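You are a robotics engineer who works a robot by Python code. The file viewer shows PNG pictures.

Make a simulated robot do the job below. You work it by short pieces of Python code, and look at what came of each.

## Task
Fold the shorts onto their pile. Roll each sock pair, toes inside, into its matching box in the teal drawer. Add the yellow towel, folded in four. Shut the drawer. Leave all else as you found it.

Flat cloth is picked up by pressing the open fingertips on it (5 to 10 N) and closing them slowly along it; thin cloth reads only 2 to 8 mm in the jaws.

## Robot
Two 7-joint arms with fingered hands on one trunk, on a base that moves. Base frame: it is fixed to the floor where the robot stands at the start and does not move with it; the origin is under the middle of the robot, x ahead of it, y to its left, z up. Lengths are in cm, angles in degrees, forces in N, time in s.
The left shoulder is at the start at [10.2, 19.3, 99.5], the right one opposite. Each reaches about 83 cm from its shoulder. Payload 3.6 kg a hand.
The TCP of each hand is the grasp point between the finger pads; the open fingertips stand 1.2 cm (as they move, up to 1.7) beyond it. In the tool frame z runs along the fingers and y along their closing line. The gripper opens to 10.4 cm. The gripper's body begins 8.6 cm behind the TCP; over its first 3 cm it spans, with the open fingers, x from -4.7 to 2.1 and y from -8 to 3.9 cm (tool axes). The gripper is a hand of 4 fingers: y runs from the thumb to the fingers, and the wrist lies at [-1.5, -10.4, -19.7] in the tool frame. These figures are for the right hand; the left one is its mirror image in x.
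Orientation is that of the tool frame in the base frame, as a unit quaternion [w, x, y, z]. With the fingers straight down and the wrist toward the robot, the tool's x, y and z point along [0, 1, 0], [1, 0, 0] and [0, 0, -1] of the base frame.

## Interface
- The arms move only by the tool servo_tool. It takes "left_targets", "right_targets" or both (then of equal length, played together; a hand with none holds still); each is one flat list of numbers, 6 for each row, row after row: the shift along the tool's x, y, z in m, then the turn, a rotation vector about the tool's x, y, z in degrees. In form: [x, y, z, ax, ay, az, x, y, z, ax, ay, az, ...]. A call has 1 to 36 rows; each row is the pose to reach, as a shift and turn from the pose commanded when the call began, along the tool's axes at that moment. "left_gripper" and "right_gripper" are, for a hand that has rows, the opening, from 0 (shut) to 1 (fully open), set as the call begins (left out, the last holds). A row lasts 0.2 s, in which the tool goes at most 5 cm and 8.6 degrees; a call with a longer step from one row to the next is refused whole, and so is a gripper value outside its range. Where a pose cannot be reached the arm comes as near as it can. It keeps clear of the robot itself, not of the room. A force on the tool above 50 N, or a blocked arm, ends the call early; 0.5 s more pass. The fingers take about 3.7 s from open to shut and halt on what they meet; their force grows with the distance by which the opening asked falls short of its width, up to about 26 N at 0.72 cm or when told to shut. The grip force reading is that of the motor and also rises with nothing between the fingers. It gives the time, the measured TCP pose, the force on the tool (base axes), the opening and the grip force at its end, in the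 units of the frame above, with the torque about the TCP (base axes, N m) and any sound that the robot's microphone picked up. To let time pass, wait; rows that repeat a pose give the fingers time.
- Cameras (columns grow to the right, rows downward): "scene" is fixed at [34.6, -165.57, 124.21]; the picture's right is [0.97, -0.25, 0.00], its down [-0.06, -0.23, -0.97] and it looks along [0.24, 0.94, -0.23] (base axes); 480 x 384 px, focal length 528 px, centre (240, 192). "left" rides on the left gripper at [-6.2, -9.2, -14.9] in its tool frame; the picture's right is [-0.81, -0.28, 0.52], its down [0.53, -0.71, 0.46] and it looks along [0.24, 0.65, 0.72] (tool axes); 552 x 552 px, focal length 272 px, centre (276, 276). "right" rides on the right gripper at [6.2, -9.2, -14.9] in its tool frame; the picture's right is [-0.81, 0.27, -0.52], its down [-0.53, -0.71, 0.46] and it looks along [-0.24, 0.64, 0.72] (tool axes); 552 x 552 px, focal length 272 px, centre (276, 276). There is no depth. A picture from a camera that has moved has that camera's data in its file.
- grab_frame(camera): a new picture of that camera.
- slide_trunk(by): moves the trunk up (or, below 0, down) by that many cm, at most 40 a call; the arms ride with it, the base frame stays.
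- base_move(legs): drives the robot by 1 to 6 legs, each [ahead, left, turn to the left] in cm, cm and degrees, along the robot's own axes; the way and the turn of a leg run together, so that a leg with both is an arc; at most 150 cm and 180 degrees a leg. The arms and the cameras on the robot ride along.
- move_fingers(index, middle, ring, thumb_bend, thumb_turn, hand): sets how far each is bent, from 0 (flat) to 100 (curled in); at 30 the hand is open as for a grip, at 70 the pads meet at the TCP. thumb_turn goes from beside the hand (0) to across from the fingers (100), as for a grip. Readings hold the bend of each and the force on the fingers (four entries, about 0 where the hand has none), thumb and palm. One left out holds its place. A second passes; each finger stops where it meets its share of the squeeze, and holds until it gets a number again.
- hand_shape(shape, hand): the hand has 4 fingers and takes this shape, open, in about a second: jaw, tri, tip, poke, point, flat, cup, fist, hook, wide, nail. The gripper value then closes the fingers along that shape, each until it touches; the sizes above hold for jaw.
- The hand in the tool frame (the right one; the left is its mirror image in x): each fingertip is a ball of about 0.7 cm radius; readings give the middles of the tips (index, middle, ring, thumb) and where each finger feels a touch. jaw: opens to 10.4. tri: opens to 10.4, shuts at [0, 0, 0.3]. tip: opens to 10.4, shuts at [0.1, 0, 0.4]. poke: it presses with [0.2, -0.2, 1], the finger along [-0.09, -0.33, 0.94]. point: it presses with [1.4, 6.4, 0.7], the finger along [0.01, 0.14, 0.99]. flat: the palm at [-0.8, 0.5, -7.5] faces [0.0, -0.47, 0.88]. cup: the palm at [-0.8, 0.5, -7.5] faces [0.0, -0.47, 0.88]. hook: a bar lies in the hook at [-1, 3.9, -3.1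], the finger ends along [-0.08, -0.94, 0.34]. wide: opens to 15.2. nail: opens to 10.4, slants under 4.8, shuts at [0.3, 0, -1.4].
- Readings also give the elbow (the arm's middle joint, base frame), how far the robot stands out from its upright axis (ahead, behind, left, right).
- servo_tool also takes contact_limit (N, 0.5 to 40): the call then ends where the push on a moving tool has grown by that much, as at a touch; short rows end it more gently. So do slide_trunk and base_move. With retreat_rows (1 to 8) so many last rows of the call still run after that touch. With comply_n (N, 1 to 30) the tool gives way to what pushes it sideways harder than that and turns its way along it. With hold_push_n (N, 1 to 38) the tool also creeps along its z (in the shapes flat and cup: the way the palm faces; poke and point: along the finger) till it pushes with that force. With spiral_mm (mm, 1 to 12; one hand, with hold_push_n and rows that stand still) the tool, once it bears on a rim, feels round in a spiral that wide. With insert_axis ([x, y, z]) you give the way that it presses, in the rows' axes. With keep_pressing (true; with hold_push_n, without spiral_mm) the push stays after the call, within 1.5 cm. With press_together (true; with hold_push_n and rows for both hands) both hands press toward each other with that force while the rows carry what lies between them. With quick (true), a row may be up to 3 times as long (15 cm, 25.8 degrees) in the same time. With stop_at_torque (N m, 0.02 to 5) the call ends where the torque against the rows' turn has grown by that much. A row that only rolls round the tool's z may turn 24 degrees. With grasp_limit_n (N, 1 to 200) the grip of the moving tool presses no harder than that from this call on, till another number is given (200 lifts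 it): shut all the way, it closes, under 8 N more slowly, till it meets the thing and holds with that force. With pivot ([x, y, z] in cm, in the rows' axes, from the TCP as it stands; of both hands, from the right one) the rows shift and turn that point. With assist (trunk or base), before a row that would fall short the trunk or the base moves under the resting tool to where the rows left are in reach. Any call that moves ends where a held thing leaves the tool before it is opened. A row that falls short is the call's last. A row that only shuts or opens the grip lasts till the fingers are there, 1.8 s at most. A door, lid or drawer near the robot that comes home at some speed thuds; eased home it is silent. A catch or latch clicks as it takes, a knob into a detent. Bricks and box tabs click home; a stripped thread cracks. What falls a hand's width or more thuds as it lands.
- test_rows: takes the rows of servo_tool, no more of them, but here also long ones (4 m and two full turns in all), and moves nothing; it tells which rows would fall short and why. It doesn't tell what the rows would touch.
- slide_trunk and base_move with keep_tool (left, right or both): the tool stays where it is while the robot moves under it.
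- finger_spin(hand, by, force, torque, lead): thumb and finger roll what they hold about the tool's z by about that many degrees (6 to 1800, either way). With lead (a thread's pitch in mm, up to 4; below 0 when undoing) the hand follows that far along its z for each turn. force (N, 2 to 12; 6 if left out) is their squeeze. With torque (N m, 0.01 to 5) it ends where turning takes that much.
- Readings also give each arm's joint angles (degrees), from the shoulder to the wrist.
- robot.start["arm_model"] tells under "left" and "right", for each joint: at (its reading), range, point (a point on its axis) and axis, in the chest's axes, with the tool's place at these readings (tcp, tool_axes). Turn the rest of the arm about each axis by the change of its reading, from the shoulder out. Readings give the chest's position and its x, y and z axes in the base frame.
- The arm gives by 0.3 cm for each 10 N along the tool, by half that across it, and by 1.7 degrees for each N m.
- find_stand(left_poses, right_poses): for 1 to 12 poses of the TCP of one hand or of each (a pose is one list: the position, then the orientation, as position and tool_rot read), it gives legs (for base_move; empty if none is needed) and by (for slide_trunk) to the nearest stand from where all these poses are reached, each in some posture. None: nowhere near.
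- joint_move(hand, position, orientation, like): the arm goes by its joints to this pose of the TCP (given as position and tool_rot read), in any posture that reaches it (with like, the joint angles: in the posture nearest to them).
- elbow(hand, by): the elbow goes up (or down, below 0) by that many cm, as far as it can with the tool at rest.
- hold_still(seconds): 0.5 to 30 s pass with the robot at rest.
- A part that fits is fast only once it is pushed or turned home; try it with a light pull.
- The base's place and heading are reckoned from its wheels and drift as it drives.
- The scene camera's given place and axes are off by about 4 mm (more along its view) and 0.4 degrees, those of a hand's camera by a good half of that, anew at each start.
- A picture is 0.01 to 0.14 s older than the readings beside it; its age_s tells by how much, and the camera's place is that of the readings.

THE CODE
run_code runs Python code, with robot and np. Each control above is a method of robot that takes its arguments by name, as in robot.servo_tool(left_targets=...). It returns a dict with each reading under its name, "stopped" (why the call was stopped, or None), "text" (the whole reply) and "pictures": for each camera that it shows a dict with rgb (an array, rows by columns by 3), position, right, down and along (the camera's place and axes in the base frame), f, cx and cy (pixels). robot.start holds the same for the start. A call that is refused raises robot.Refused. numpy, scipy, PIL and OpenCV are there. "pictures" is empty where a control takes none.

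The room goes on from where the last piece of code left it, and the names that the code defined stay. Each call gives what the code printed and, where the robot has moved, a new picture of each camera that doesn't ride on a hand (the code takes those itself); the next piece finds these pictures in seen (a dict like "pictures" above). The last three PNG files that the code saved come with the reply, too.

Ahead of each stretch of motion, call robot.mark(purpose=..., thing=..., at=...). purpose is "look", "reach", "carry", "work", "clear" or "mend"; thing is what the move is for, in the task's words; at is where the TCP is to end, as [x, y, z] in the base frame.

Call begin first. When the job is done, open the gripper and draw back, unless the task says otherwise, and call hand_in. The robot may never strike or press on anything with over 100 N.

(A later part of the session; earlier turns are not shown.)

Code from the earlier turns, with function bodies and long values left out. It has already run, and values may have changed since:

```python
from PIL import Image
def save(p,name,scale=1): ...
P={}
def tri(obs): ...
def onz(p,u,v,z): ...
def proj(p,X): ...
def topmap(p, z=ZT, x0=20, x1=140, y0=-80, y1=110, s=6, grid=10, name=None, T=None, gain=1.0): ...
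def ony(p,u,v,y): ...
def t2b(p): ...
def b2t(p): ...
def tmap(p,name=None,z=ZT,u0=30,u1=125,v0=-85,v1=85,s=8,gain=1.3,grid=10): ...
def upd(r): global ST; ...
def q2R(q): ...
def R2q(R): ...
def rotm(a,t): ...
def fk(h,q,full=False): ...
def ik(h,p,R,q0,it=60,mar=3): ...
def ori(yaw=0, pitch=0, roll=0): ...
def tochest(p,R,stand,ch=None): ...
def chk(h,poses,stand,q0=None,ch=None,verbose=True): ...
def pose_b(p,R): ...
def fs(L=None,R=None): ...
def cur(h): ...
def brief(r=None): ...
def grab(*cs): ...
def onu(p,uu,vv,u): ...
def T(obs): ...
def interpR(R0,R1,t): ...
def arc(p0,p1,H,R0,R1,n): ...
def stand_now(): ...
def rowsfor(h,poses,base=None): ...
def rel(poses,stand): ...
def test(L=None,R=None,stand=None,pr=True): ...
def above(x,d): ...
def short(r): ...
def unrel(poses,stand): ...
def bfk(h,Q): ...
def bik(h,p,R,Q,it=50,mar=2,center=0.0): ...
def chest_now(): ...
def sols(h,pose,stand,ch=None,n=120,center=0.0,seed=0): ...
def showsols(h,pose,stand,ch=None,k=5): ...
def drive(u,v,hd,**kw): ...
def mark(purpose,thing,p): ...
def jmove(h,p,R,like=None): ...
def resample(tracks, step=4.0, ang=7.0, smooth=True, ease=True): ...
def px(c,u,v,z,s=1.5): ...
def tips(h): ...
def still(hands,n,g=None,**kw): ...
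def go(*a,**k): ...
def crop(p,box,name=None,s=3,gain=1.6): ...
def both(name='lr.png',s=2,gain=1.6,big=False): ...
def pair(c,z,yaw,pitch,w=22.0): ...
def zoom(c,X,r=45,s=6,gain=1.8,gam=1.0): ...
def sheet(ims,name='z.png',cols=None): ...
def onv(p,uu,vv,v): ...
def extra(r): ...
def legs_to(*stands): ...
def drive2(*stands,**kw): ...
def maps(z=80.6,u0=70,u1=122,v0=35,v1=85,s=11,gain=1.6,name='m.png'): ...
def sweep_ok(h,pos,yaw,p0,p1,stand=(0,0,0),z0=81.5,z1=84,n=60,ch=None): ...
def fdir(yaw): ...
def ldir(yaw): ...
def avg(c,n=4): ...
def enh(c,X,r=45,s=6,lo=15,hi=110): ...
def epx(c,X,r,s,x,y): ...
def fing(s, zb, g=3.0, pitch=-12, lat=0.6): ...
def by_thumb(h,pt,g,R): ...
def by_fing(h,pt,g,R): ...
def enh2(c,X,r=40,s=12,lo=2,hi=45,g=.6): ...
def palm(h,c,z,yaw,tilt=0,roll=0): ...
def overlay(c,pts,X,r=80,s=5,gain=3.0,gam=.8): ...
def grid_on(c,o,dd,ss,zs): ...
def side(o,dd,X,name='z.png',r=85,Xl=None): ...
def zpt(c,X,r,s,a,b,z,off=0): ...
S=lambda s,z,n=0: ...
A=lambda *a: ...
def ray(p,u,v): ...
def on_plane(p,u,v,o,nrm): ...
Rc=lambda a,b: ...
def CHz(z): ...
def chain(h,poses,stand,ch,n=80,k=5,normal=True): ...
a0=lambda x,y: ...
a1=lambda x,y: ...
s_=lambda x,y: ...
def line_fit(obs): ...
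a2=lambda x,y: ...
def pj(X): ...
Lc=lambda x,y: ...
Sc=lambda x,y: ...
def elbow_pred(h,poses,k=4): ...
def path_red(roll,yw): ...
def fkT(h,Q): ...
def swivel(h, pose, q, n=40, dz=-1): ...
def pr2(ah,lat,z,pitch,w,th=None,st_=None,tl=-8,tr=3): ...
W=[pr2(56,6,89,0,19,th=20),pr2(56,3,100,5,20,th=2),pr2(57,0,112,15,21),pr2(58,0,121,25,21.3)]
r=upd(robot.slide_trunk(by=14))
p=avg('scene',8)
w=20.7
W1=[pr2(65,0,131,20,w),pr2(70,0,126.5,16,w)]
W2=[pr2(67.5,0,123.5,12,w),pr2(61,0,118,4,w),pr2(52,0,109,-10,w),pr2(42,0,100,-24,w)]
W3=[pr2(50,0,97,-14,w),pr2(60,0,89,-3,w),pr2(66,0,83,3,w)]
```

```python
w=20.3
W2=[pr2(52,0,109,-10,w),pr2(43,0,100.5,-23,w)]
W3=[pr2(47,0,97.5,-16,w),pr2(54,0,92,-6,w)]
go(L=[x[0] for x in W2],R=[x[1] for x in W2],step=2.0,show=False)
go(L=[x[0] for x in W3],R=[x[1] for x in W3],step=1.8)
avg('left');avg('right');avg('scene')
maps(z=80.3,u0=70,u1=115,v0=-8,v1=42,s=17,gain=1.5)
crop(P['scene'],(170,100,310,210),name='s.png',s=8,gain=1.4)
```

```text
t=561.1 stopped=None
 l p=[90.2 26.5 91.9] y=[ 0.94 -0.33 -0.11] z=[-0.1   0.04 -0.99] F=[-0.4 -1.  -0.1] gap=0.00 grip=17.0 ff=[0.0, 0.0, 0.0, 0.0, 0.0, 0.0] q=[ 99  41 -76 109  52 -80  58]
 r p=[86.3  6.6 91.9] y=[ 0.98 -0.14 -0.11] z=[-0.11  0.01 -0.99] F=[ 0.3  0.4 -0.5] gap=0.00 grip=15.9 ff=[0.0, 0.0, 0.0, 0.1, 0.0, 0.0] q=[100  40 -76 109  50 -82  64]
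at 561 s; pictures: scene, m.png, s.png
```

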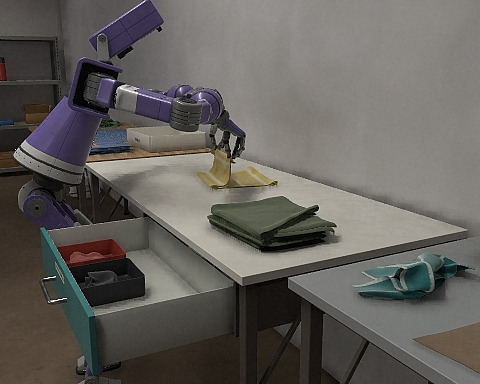

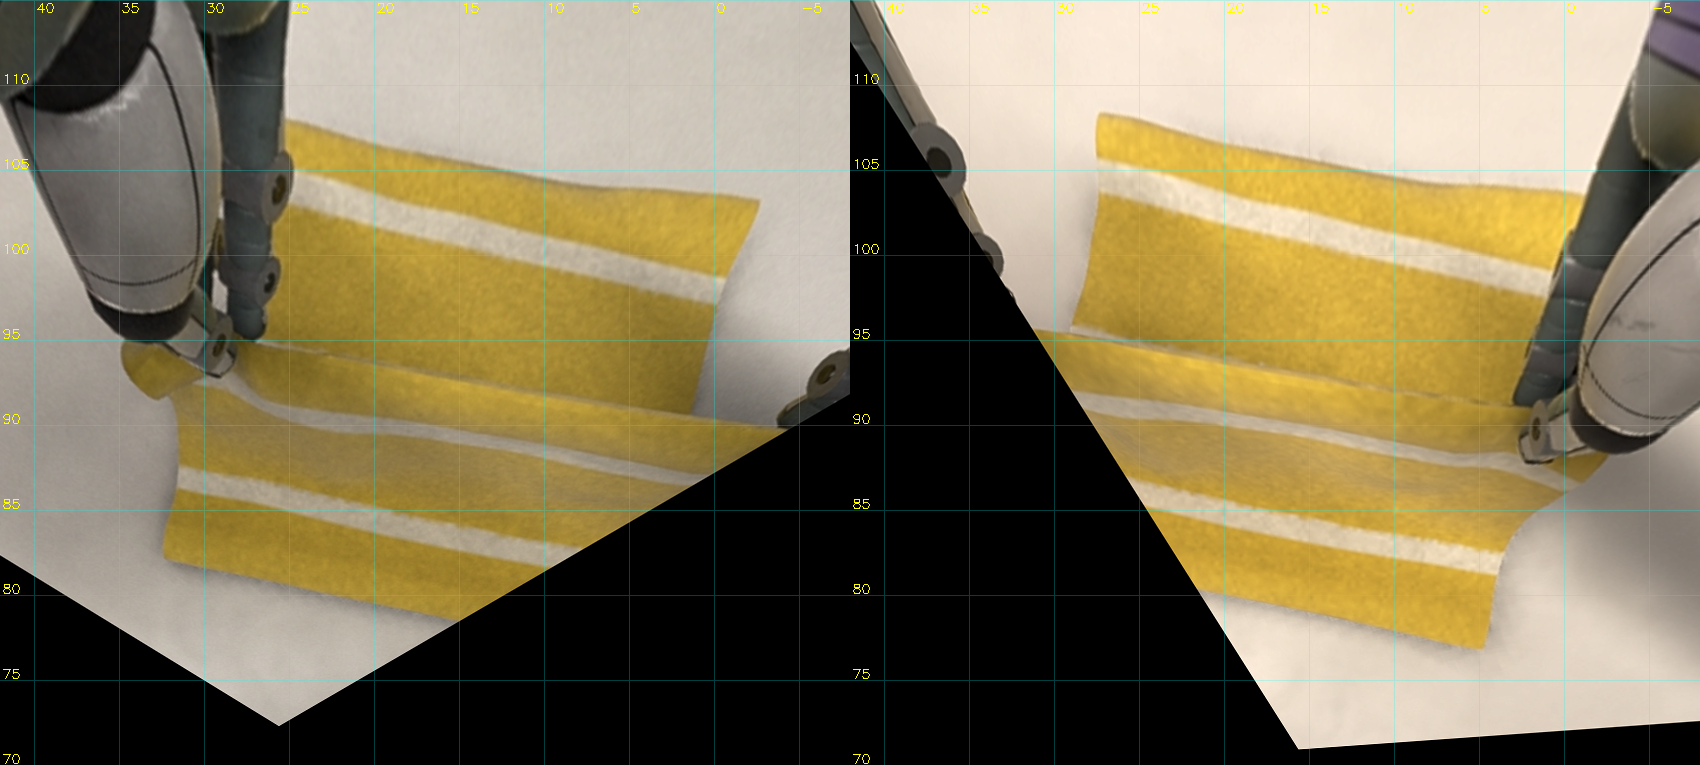

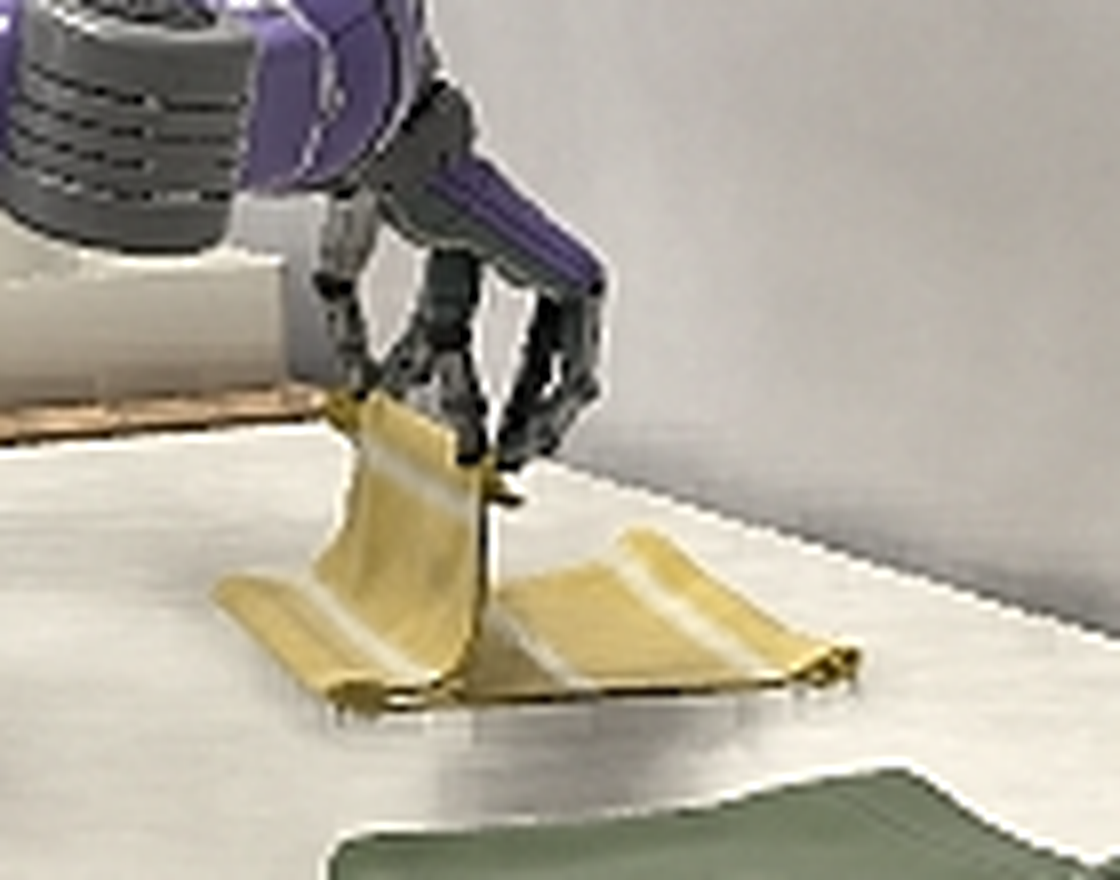

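```python
w=20.4
W=[pr2(48,0,99,-15,w),pr2(44,0,106,-21,w),pr2(43.5,0,113,-20,w)]
mark('mend','yellow towel',W[-1][1][0])
print(short(test([x[0] for x in W+[pr2(39.5,0,101.5,-27,w)]],[x[1] for x in W+[pr2(39.5,0,101.5,-27,w)]],pr=False)))
go(L=[x[0] for x in W],R=[x[1] for x in W],step=2.0)
avg('left');avg('right');avg('scene',8)
maps(z=80.3,u0=70,u1=115,v0=-8,v1=42,s=17,gain=1.5)
crop(P['scene'],(170,80,310,200),name='s.png',s=8,gain=1.4)
```

```text
every row is in reach
t=564.7 stopped=None
 l p=[ 79.9  28.6 113. ] y=[ 0.88 -0.31 -0.35] z=[-0.33  0.11 -0.94] F=[-0.2 -1.5 -0.5] gap=0.00 grip=16.1 ff=[0.1, 0.0, 0.0, 0.0, 0.0, 0.0] q=[ 132   40  -74  111   95 -102   64]
 r p=[ 75.9   8.7 113. ] y=[ 0.93 -0.14 -0.34] z=[-0.33  0.05 -0.94] F=[ 0.4  0.7 -0.5] gap=0.00 grip=16.0 ff=[0.1, 0.1, 0.1, 0.1, 0.1, 0.0] q=[ 135   41  -76  112   96 -102   69]
at 565 s; pictures: scene, m.png, s.png
```

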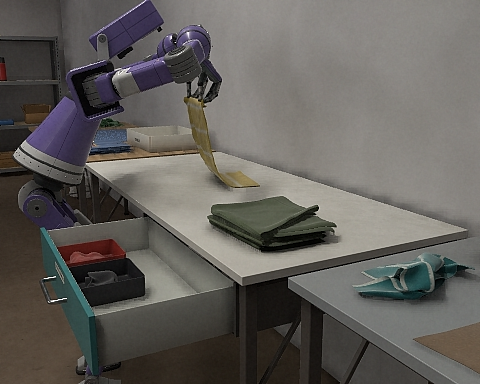

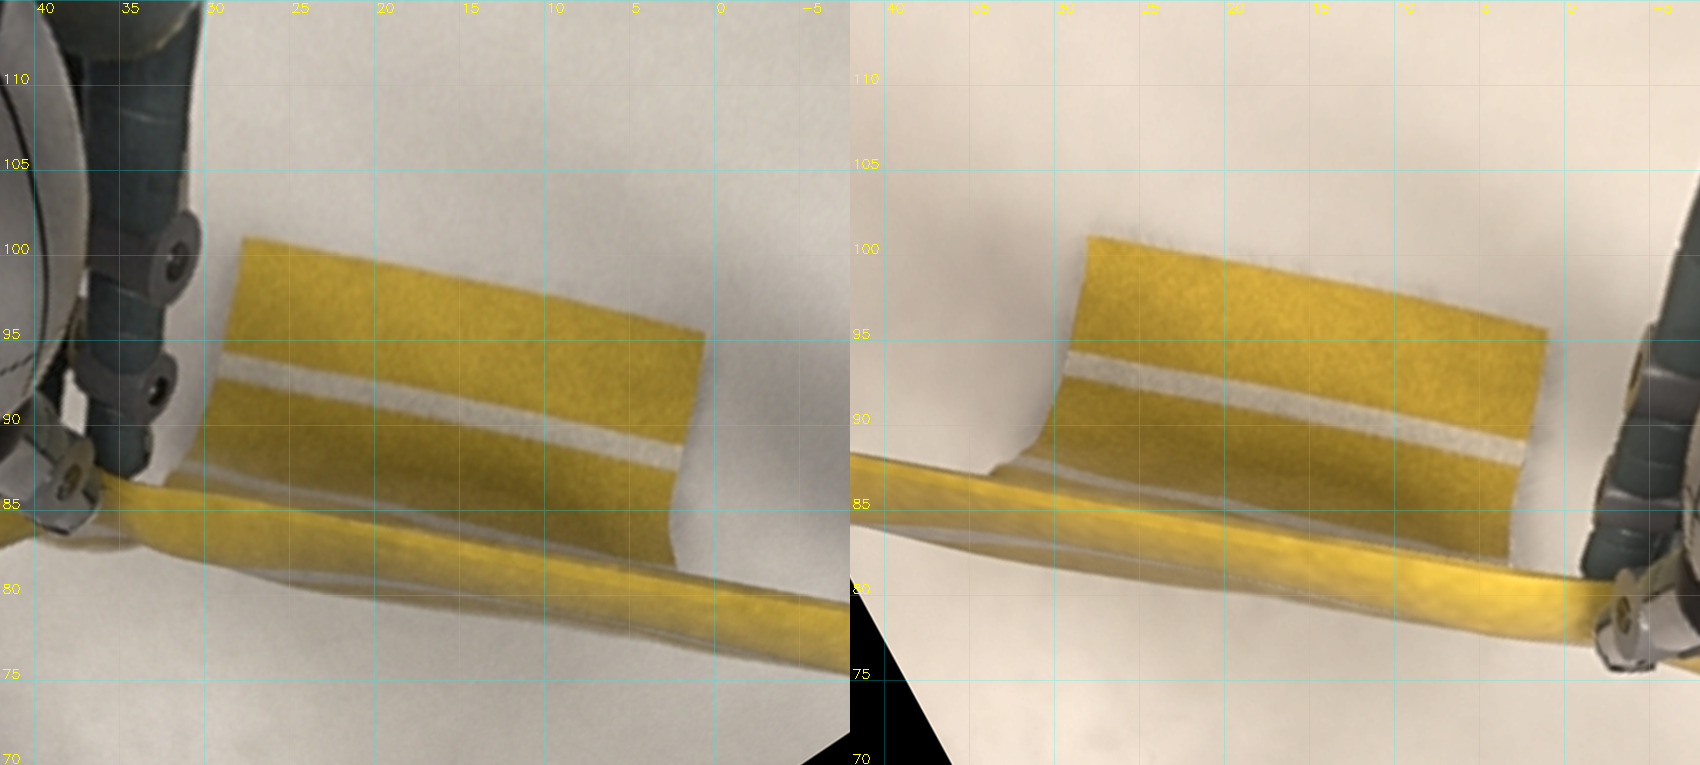

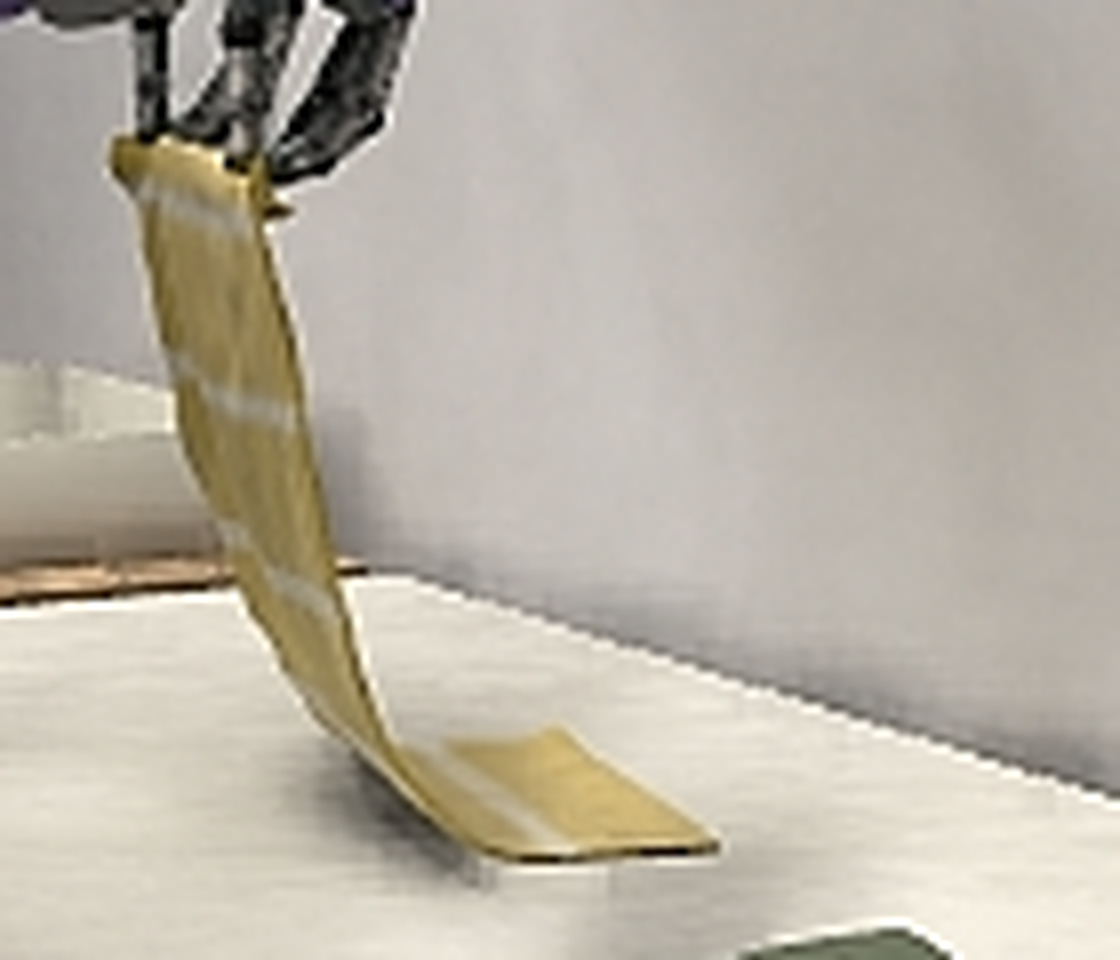

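```python
mark('work','yellow towel',pr2(60,0,82,0,w)[1][0])
Wa=[pr2(40.5,0,106.5,-25,w),pr2(39.3,0,101,-27,w)]
Wb=[pr2(43,0,96.5,-20,w),pr2(50,0,90.5,-10,w),pr2(56,0,85.5,-3,w),pr2(58.5,0,83.3,0,w)]
go(L=[x[0] for x in Wa+Wb],R=[x[1] for x in Wa+Wb],step=1.8)
avg('left');avg('right');avg('scene',8)
maps(z=80.6,u0=68,u1=108,v0=-6,v1=38,s=20,gain=1.5)
crop(P['scene'],(170,130,290,200),name='s.png',s=10,gain=1.4)
```

```text
t=570.2 stopped=None
 l p=[94.8 25.8 83.3] y=[ 0.95 -0.33  0.01] z=[ 0.01  0.   -1.  ] F=[-0.6 -2.6  0.5] gap=0.00 grip=15.9 ff=[0.0, 0.0, 0.1, 0.0, 0.1, 0.0] q=[100  38 -92  97  40 -60  65]
 r p=[90.7  5.6 83.3] y=[ 0.99 -0.14  0.  ] z=[ 0.   -0.01 -1.  ] F=[ 0.9  1.8 -0.1] gap=0.00 grip=15.9 ff=[0.0, 0.1, 0.1, 0.1, 0.0, 0.0] q=[103  37 -96  98  40 -62  73]
at 570 s; pictures: scene, m.png, s.png
```

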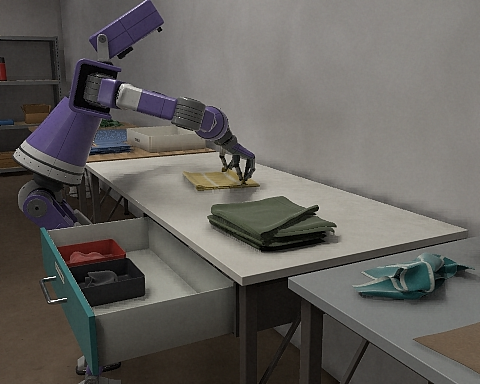

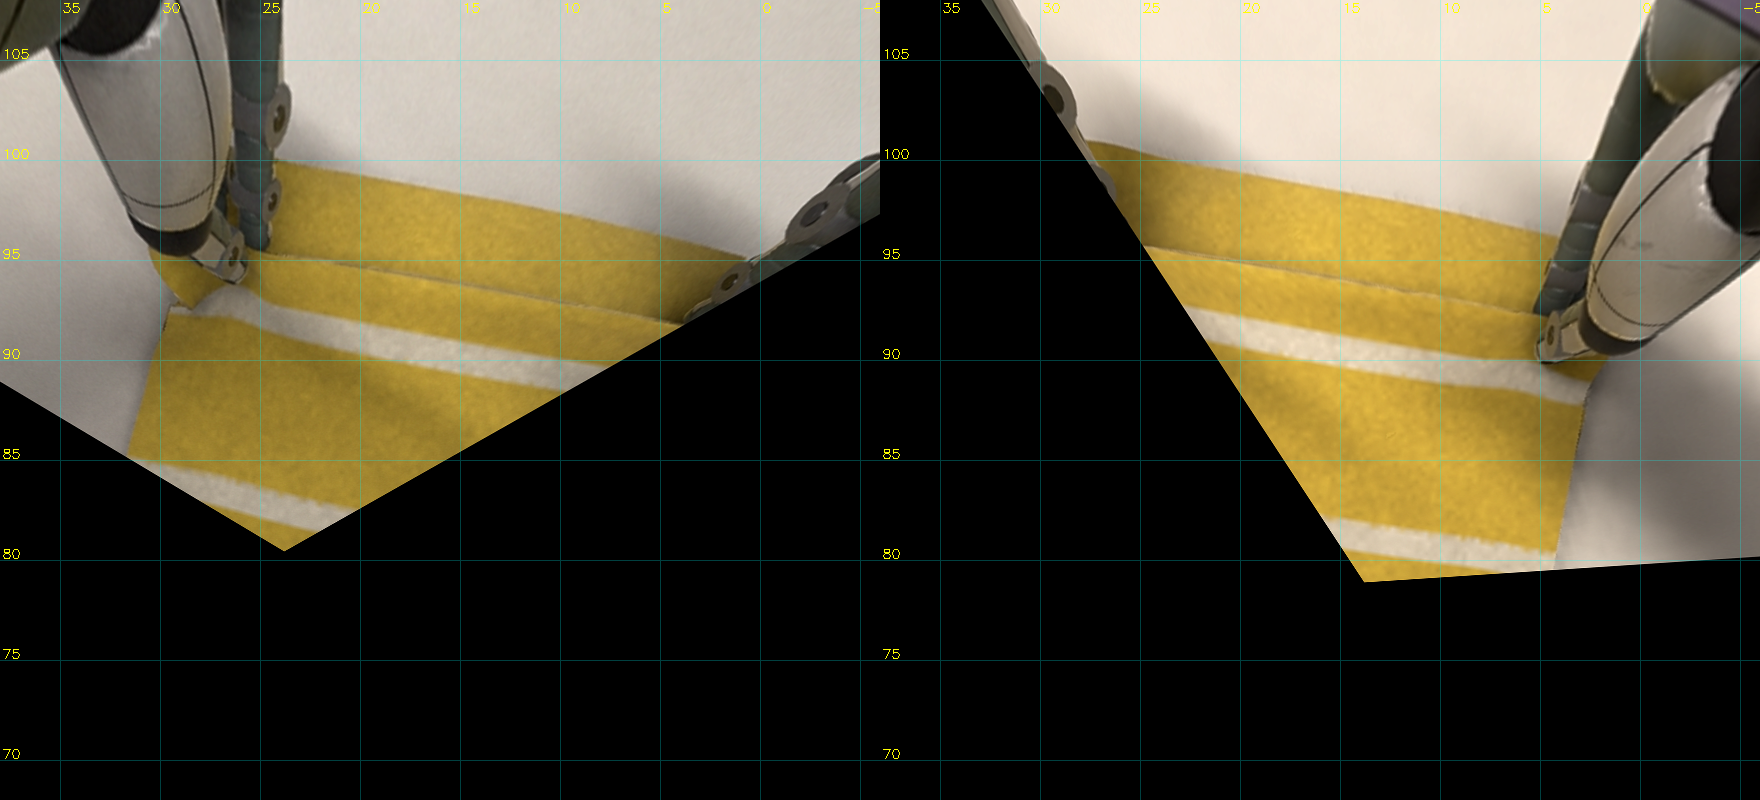

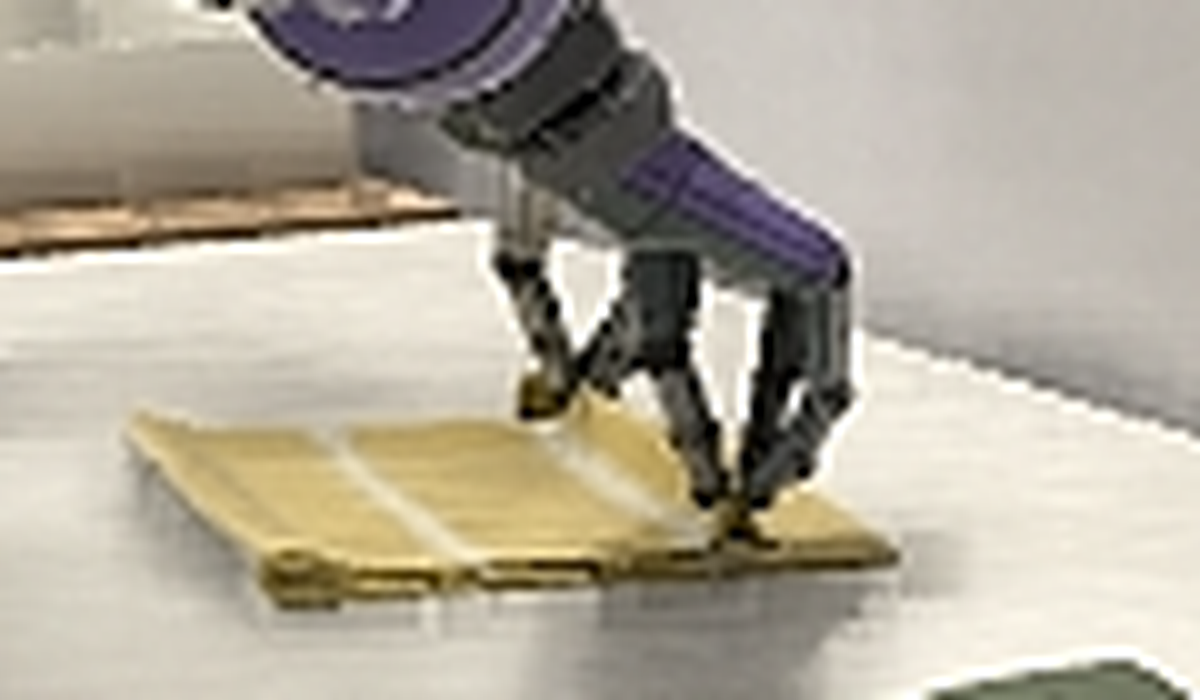

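```python
w=20.3
Wc=[pr2(60.2,0,82.8,0,w),pr2(61.2,0,82.0,0,w)]
go(L=[x[0] for x in Wc],R=[x[1] for x in Wc],step=0.8)
avg('left');avg('right')
maps(z=80.7,u0=76,u1=106,v0=-4,v1=36,s=22,gain=1.5)
```

```text
t=571.4 stopped=None
 l p=[97.3 25.1 82.1] y=[ 0.95 -0.33  0.  ] z=[ 0.  0. -1.] F=[-2.  -1.   2.7] gap=0.00 grip=16.0 ff=[0.0, 0.1, 0.0, 0.1, 0.0, 0.0] q=[ 99  35 -91  89  42 -56  61]
 r p=[93.2  5.3 82.1] y=[ 0.99 -0.15  0.  ] z=[ 0.    0.01 -1.  ] F=[-0.7  0.6  2.2] gap=0.00 grip=15.7 ff=[0.0, 0.0, 0.0, 0.0, 0.0, 0.1] q=[102  34 -95  89  41 -58  70]
at 571 s; pictures: scene, m.png
```

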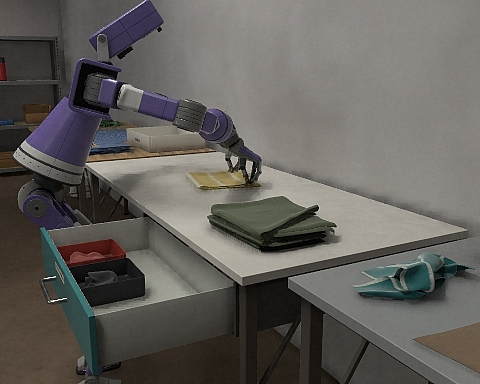

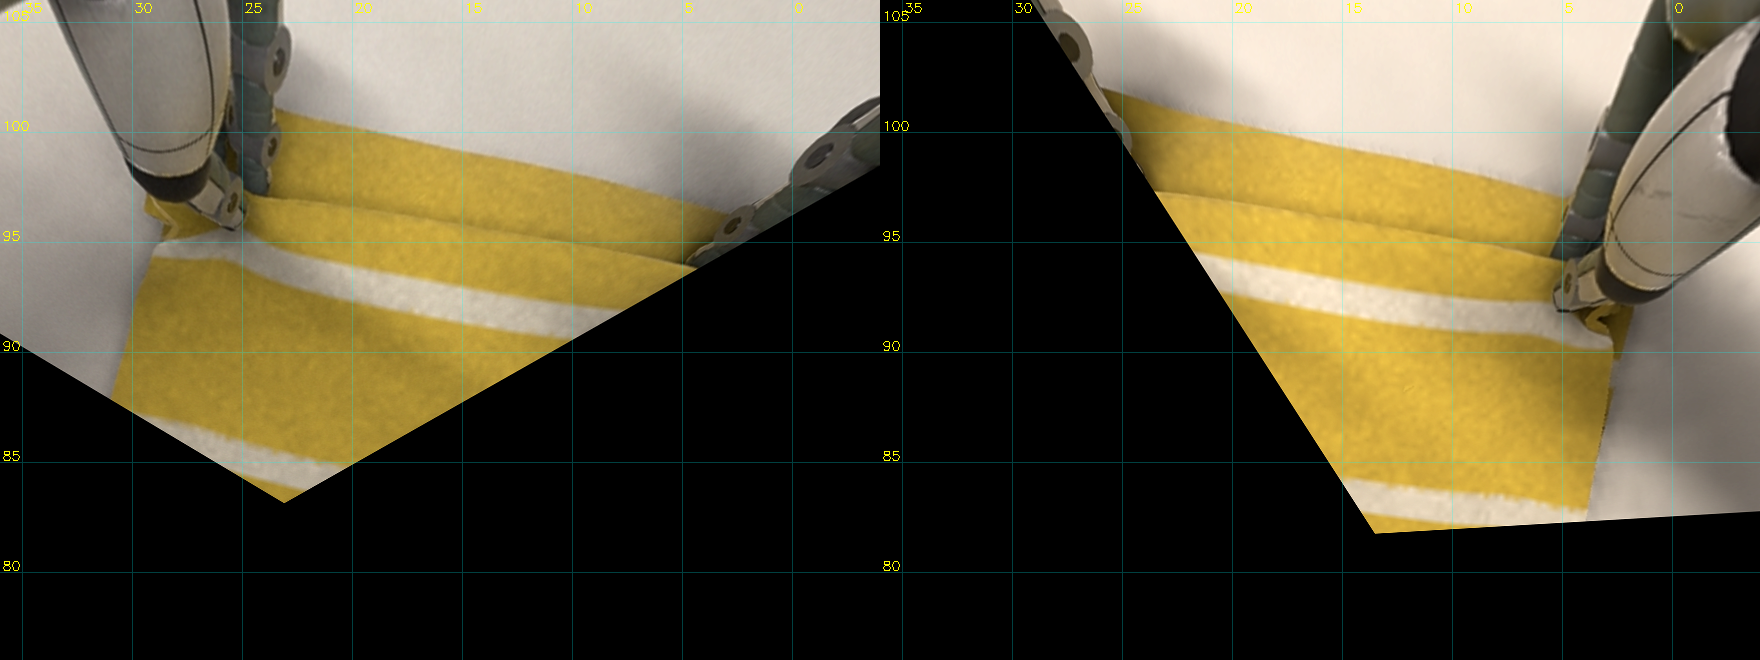

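```python
Wd=[pr2(61.7,0,82.3,0,w),pr2(62.4,0,82.4,0,w),pr2(63.0,0,82.6,0,w),pr2(63.3,0,83.6,0,w)]
go(L=[x[0] for x in Wd],R=[x[1] for x in Wd],gl=0.36,gr=0.36,step=0.4,show=False)
st=stand_now();th=st[2]
Bp=lambda ah,lat,z:A(st[0],st[1],z)+fdir(th)*ah+ldir(th)*lat
Lp=[(Bp(62,11,88),ori(th-18,0)),(Bp(53,7,91),ori(th-55,0)),(Bp(44.5,1,89.5),ori(th-88,0))]
Rp=[(Bp(63,-10,88),ori(th+14,0)),(Bp(62.5,-6,91),ori(th+50,0,-6)),(Bp(61.5,-1,89.5),ori(th+88,0,-14))]
mark('reach','yellow towel',Bp(61.5,0,81.6))
go(L=Lp,R=Rp,step=3,ang=8)
avg('left');avg('right');avg('scene',8)
maps(z=80.7,u0=68,u1=108,v0=-6,v1=38,s=20,gain=1.5)
crop(P['scene'],(170,130,290,200),name='s.png',s=10,gain=1.4)
```

```text
t=577.2 stopped=None
 l p=[79.1 19.5 89.4] y=[-0.16 -0.99 -0.  ] z=[ 0.  0. -1.] F=[-0.2 -0.5 -0.3] gap=3.84 grip=0.1 ff=[0.0, 0.0, 0.0, 0.0, 0.1, 0.0] q=[107  40 -92 108  95 -50 -26]
 r p=[95.4 14.1 89.6] y=[0.23 0.97 0.01] z=[ 0.23 -0.05 -0.97] F=[ 0.3 -0.3 -0.2] gap=3.72 grip=0.0 ff=[0.0, 0.1, 0.1, 0.0, 0.1, 0.1] q=[106  26 -87  72 101 -50 -54]
at 577 s; pictures: scene, m.png, s.png
```

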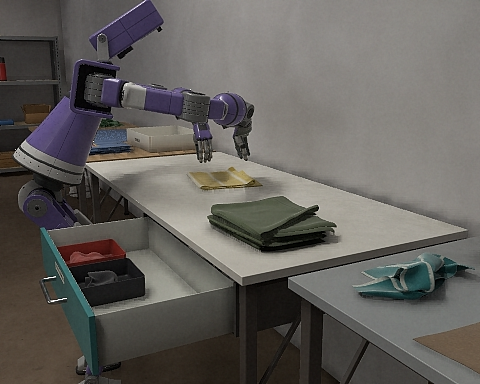

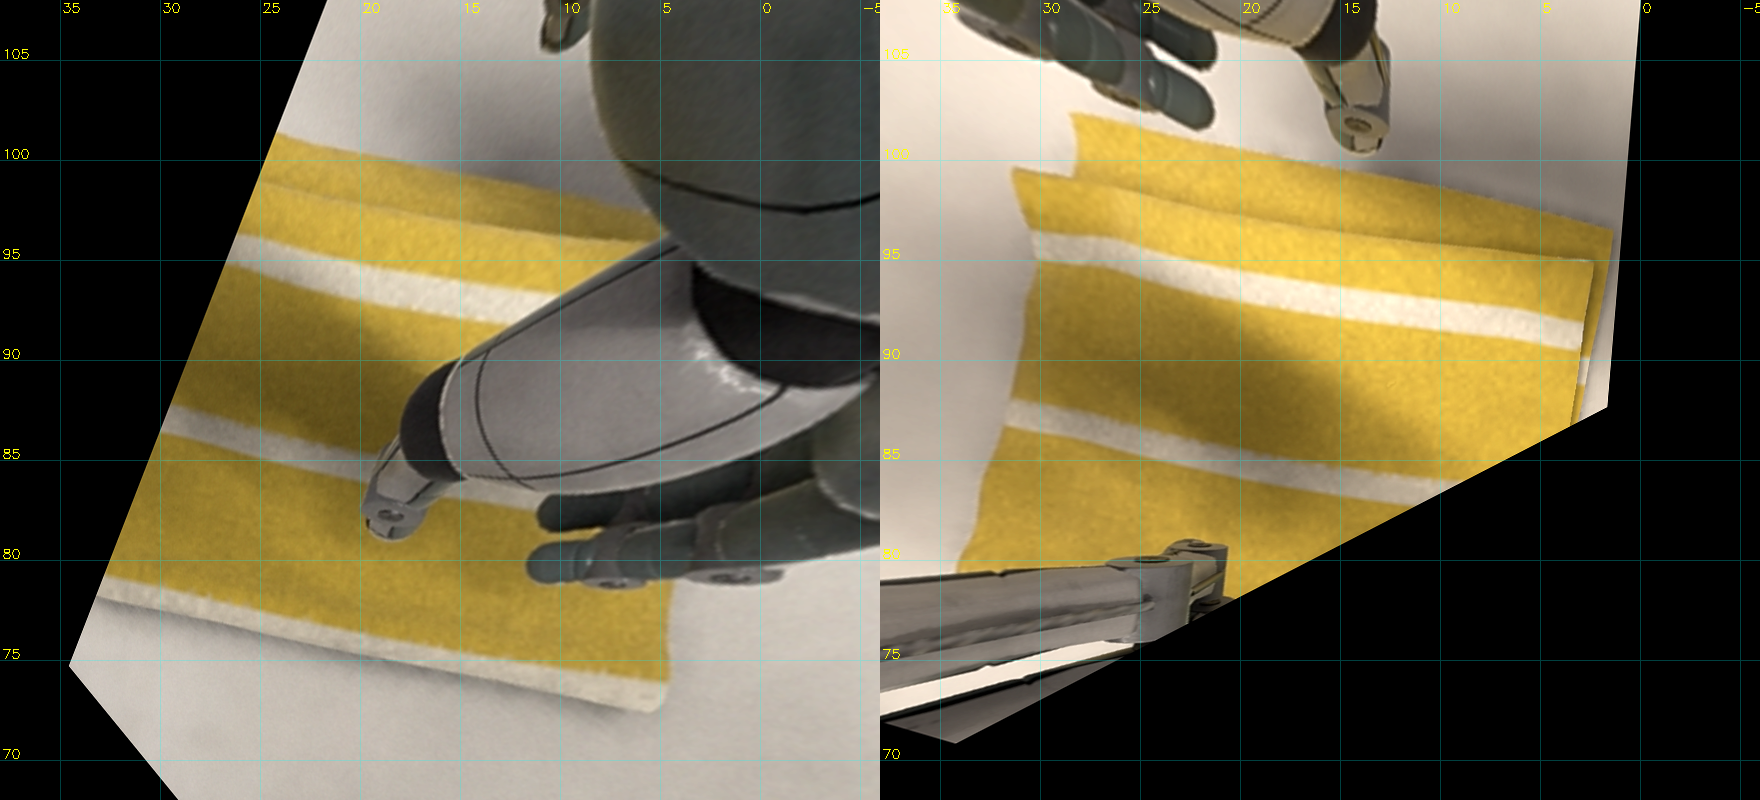

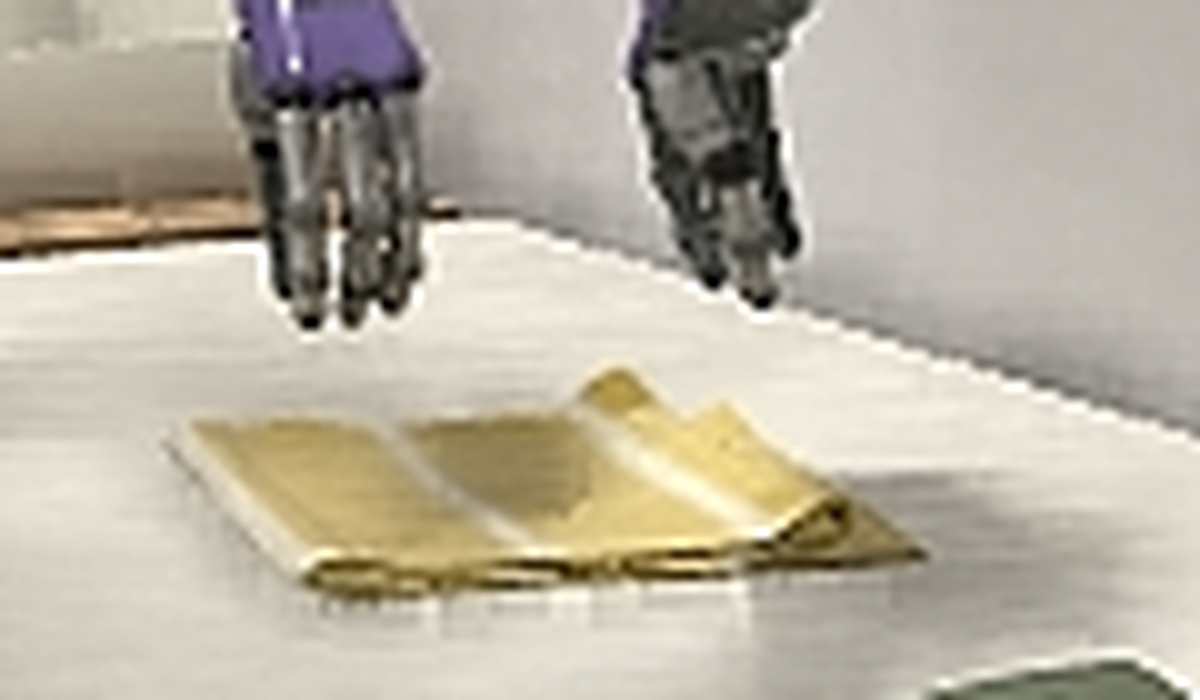

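```python
brief()
print(stand_now(), chest_now())
```

```text
t=577.2 stopped=None
 l p=[79.1 19.5 89.4] y=[-0.16 -0.99 -0.  ] z=[ 0.  0. -1.] F=[-0.2 -0.5 -0.3] gap=3.84 grip=0.1 ff=[0.0, 0.0, 0.0, 0.0, 0.1, 0.0] q=[107  40 -92 108  95 -50 -26]
 r p=[95.4 14.1 89.6] y=[0.23 0.97 0.01] z=[ 0.23 -0.05 -0.97] F=[ 0.3 -0.3 -0.2] gap=3.72 grip=0.0 ff=[0.0, 0.1, 0.1, 0.0, 0.1, 0.1] q=[106  26 -87  72 101 -50 -54]
(np.float64(35.2668454948277), np.float64(27.084329580847143), np.float64(-11.2)) (array([  5.36737921,  -0.16804881, 118.32      ]), array([[ 0.8855204 , -0.00794875,  0.46447479],
       [ 0.00704429,  1.00001333,  0.00360224],
       [-0.4645    ,  0.        ,  0.8856    ]]))
at 577 s; pictures: none, as the robot has not moved
```

```python
for c in ('left','right','scene'): avg(c,4)
a=crop(P['left'],(0,0,552,552),s=1,gain=1.5);b=crop(P['right'],(0,0,552,552),s=1,gain=1.5)
im=Image.new('RGB',(1104,552));im.paste(a,(0,0));im.paste(b,(552,0));im=im.resize((1656,828),Image.LANCZOS);im.save('lr.png')
crop(P['scene'],(0,0,480,384),name='s.png',s=3,gain=1.2)
maps(z=80.8,u0=65,u1=112,v0=-8,v1=42,s=14,gain=1.5)
print(tips('left'),tips('right'))
print(b2t(np.array(P['left']['position'])),b2t(np.array(P['right']['position'])))
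```

```text
[[78.  17.1 88.9]
 [79.7 16.7 89. ]
 [81.3 16.4 89.3]
 [79.5 22.2 89.1]] [[95.5 16.7 89.1]
 [97.1 16.4 89.5]
 [98.6 16.1 90.1]
 [94.8 11.5 89.3]]
[ 74.40222974  29.50056625 104.31      ] [ 83.99348866   7.14931903 102.45      ]
at 577 s; pictures: lr.png, s.png, m.png
```

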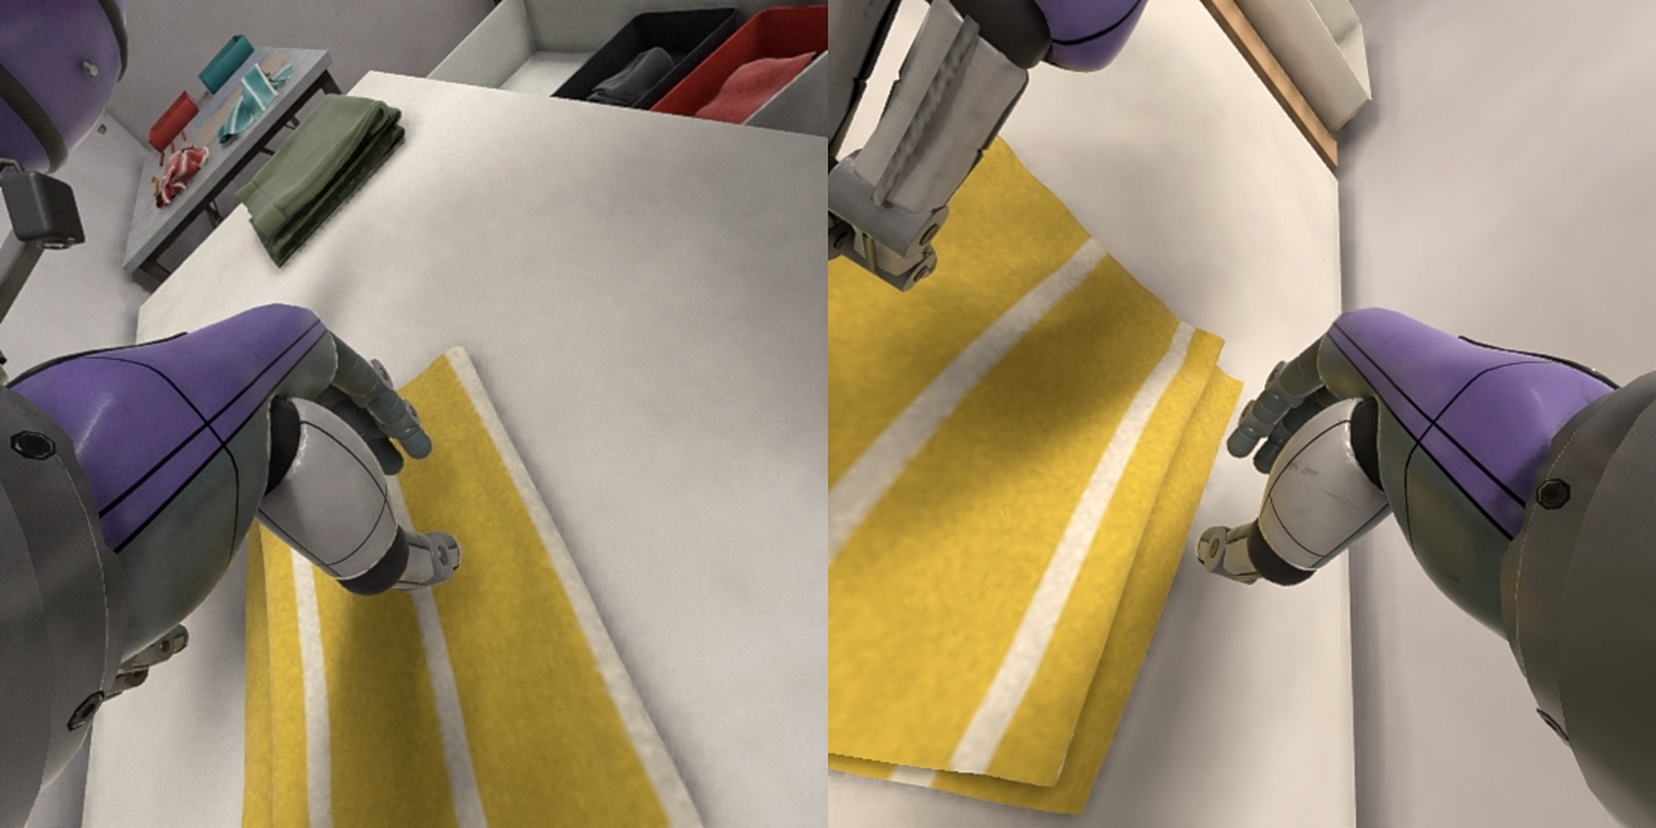

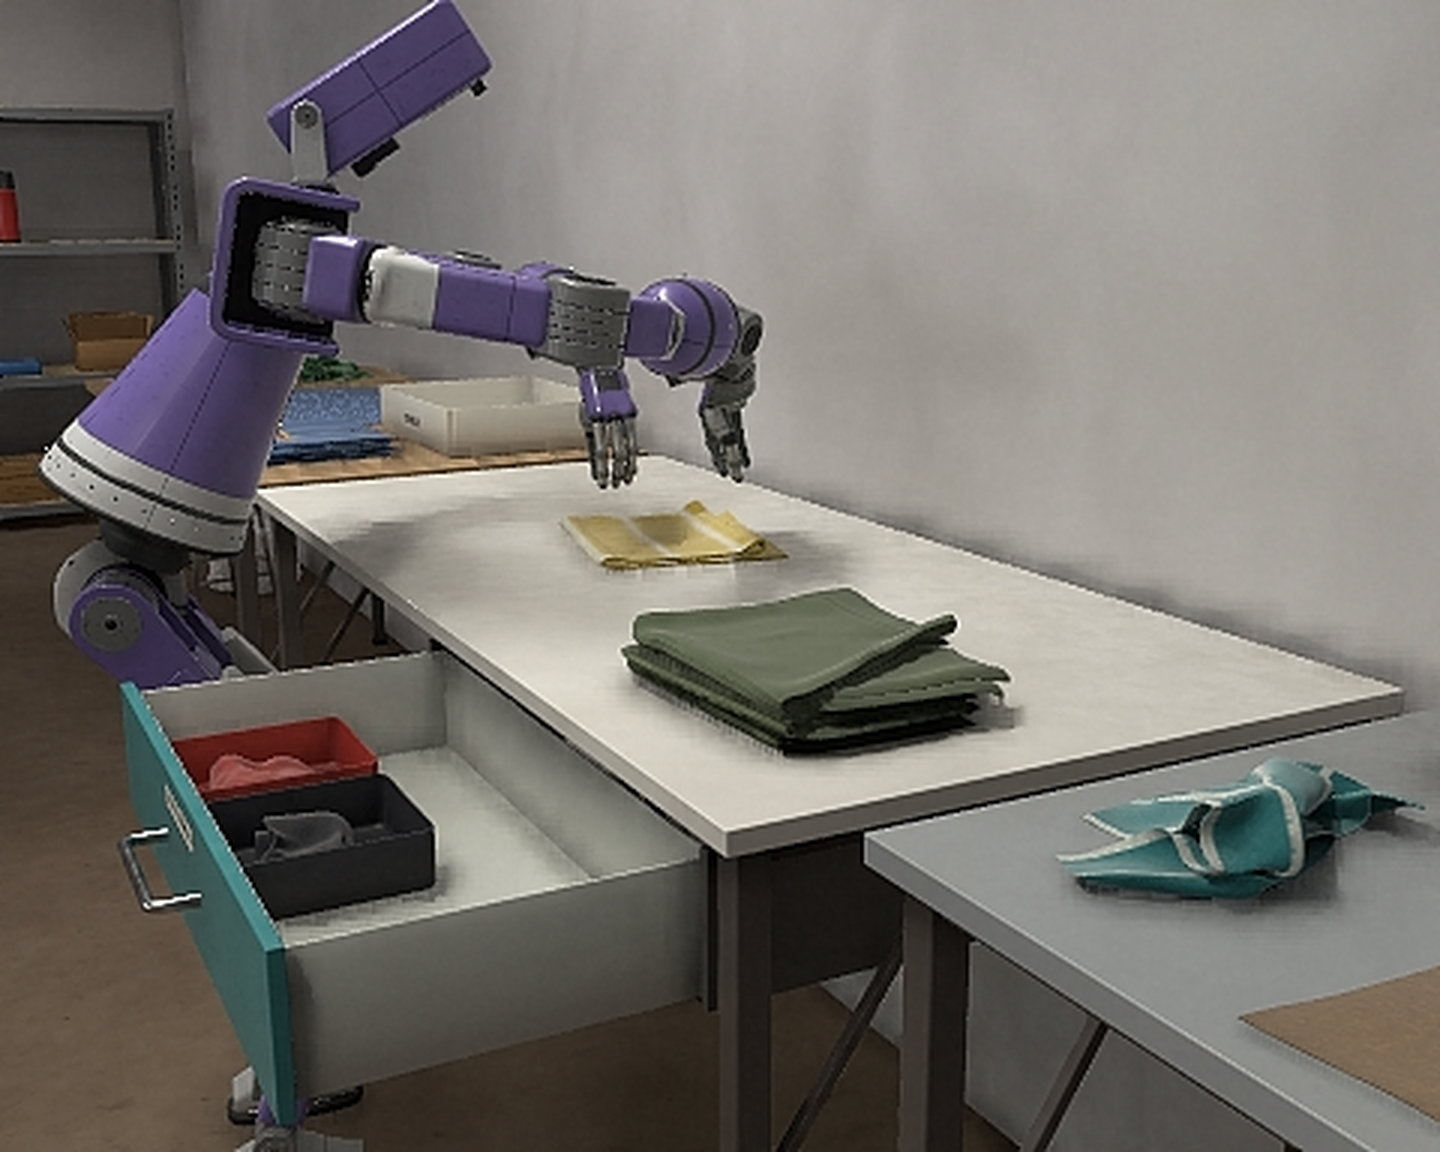

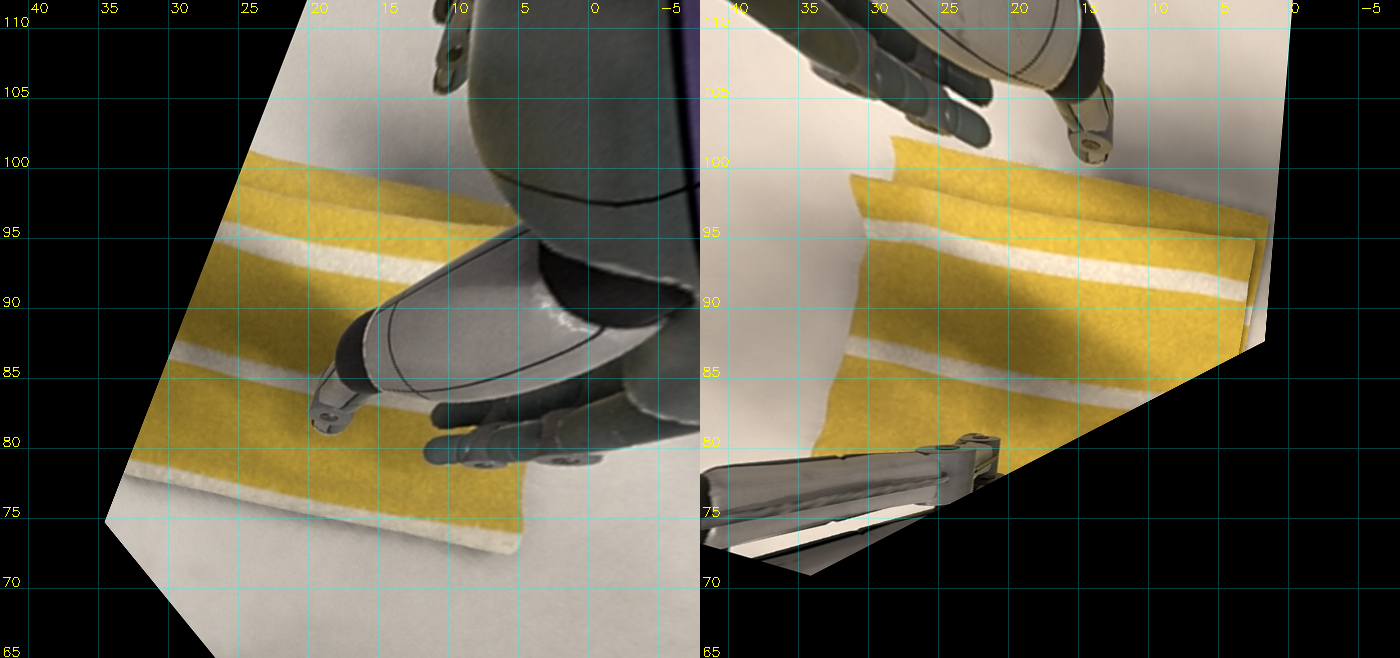

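```python
avg('scene',10)
crop(P['scene'],(180,158,272,198),name='s.png',s=16,gain=1.3)
a=crop(P['right'],(190,190,290,290),s=8,gain=1.3);b=crop(P['right'],(90,460,190,552),s=8,gain=1.3)
sheet([a,b],'z.png')
```

```text
at 577 s; pictures: s.png, z.png
```

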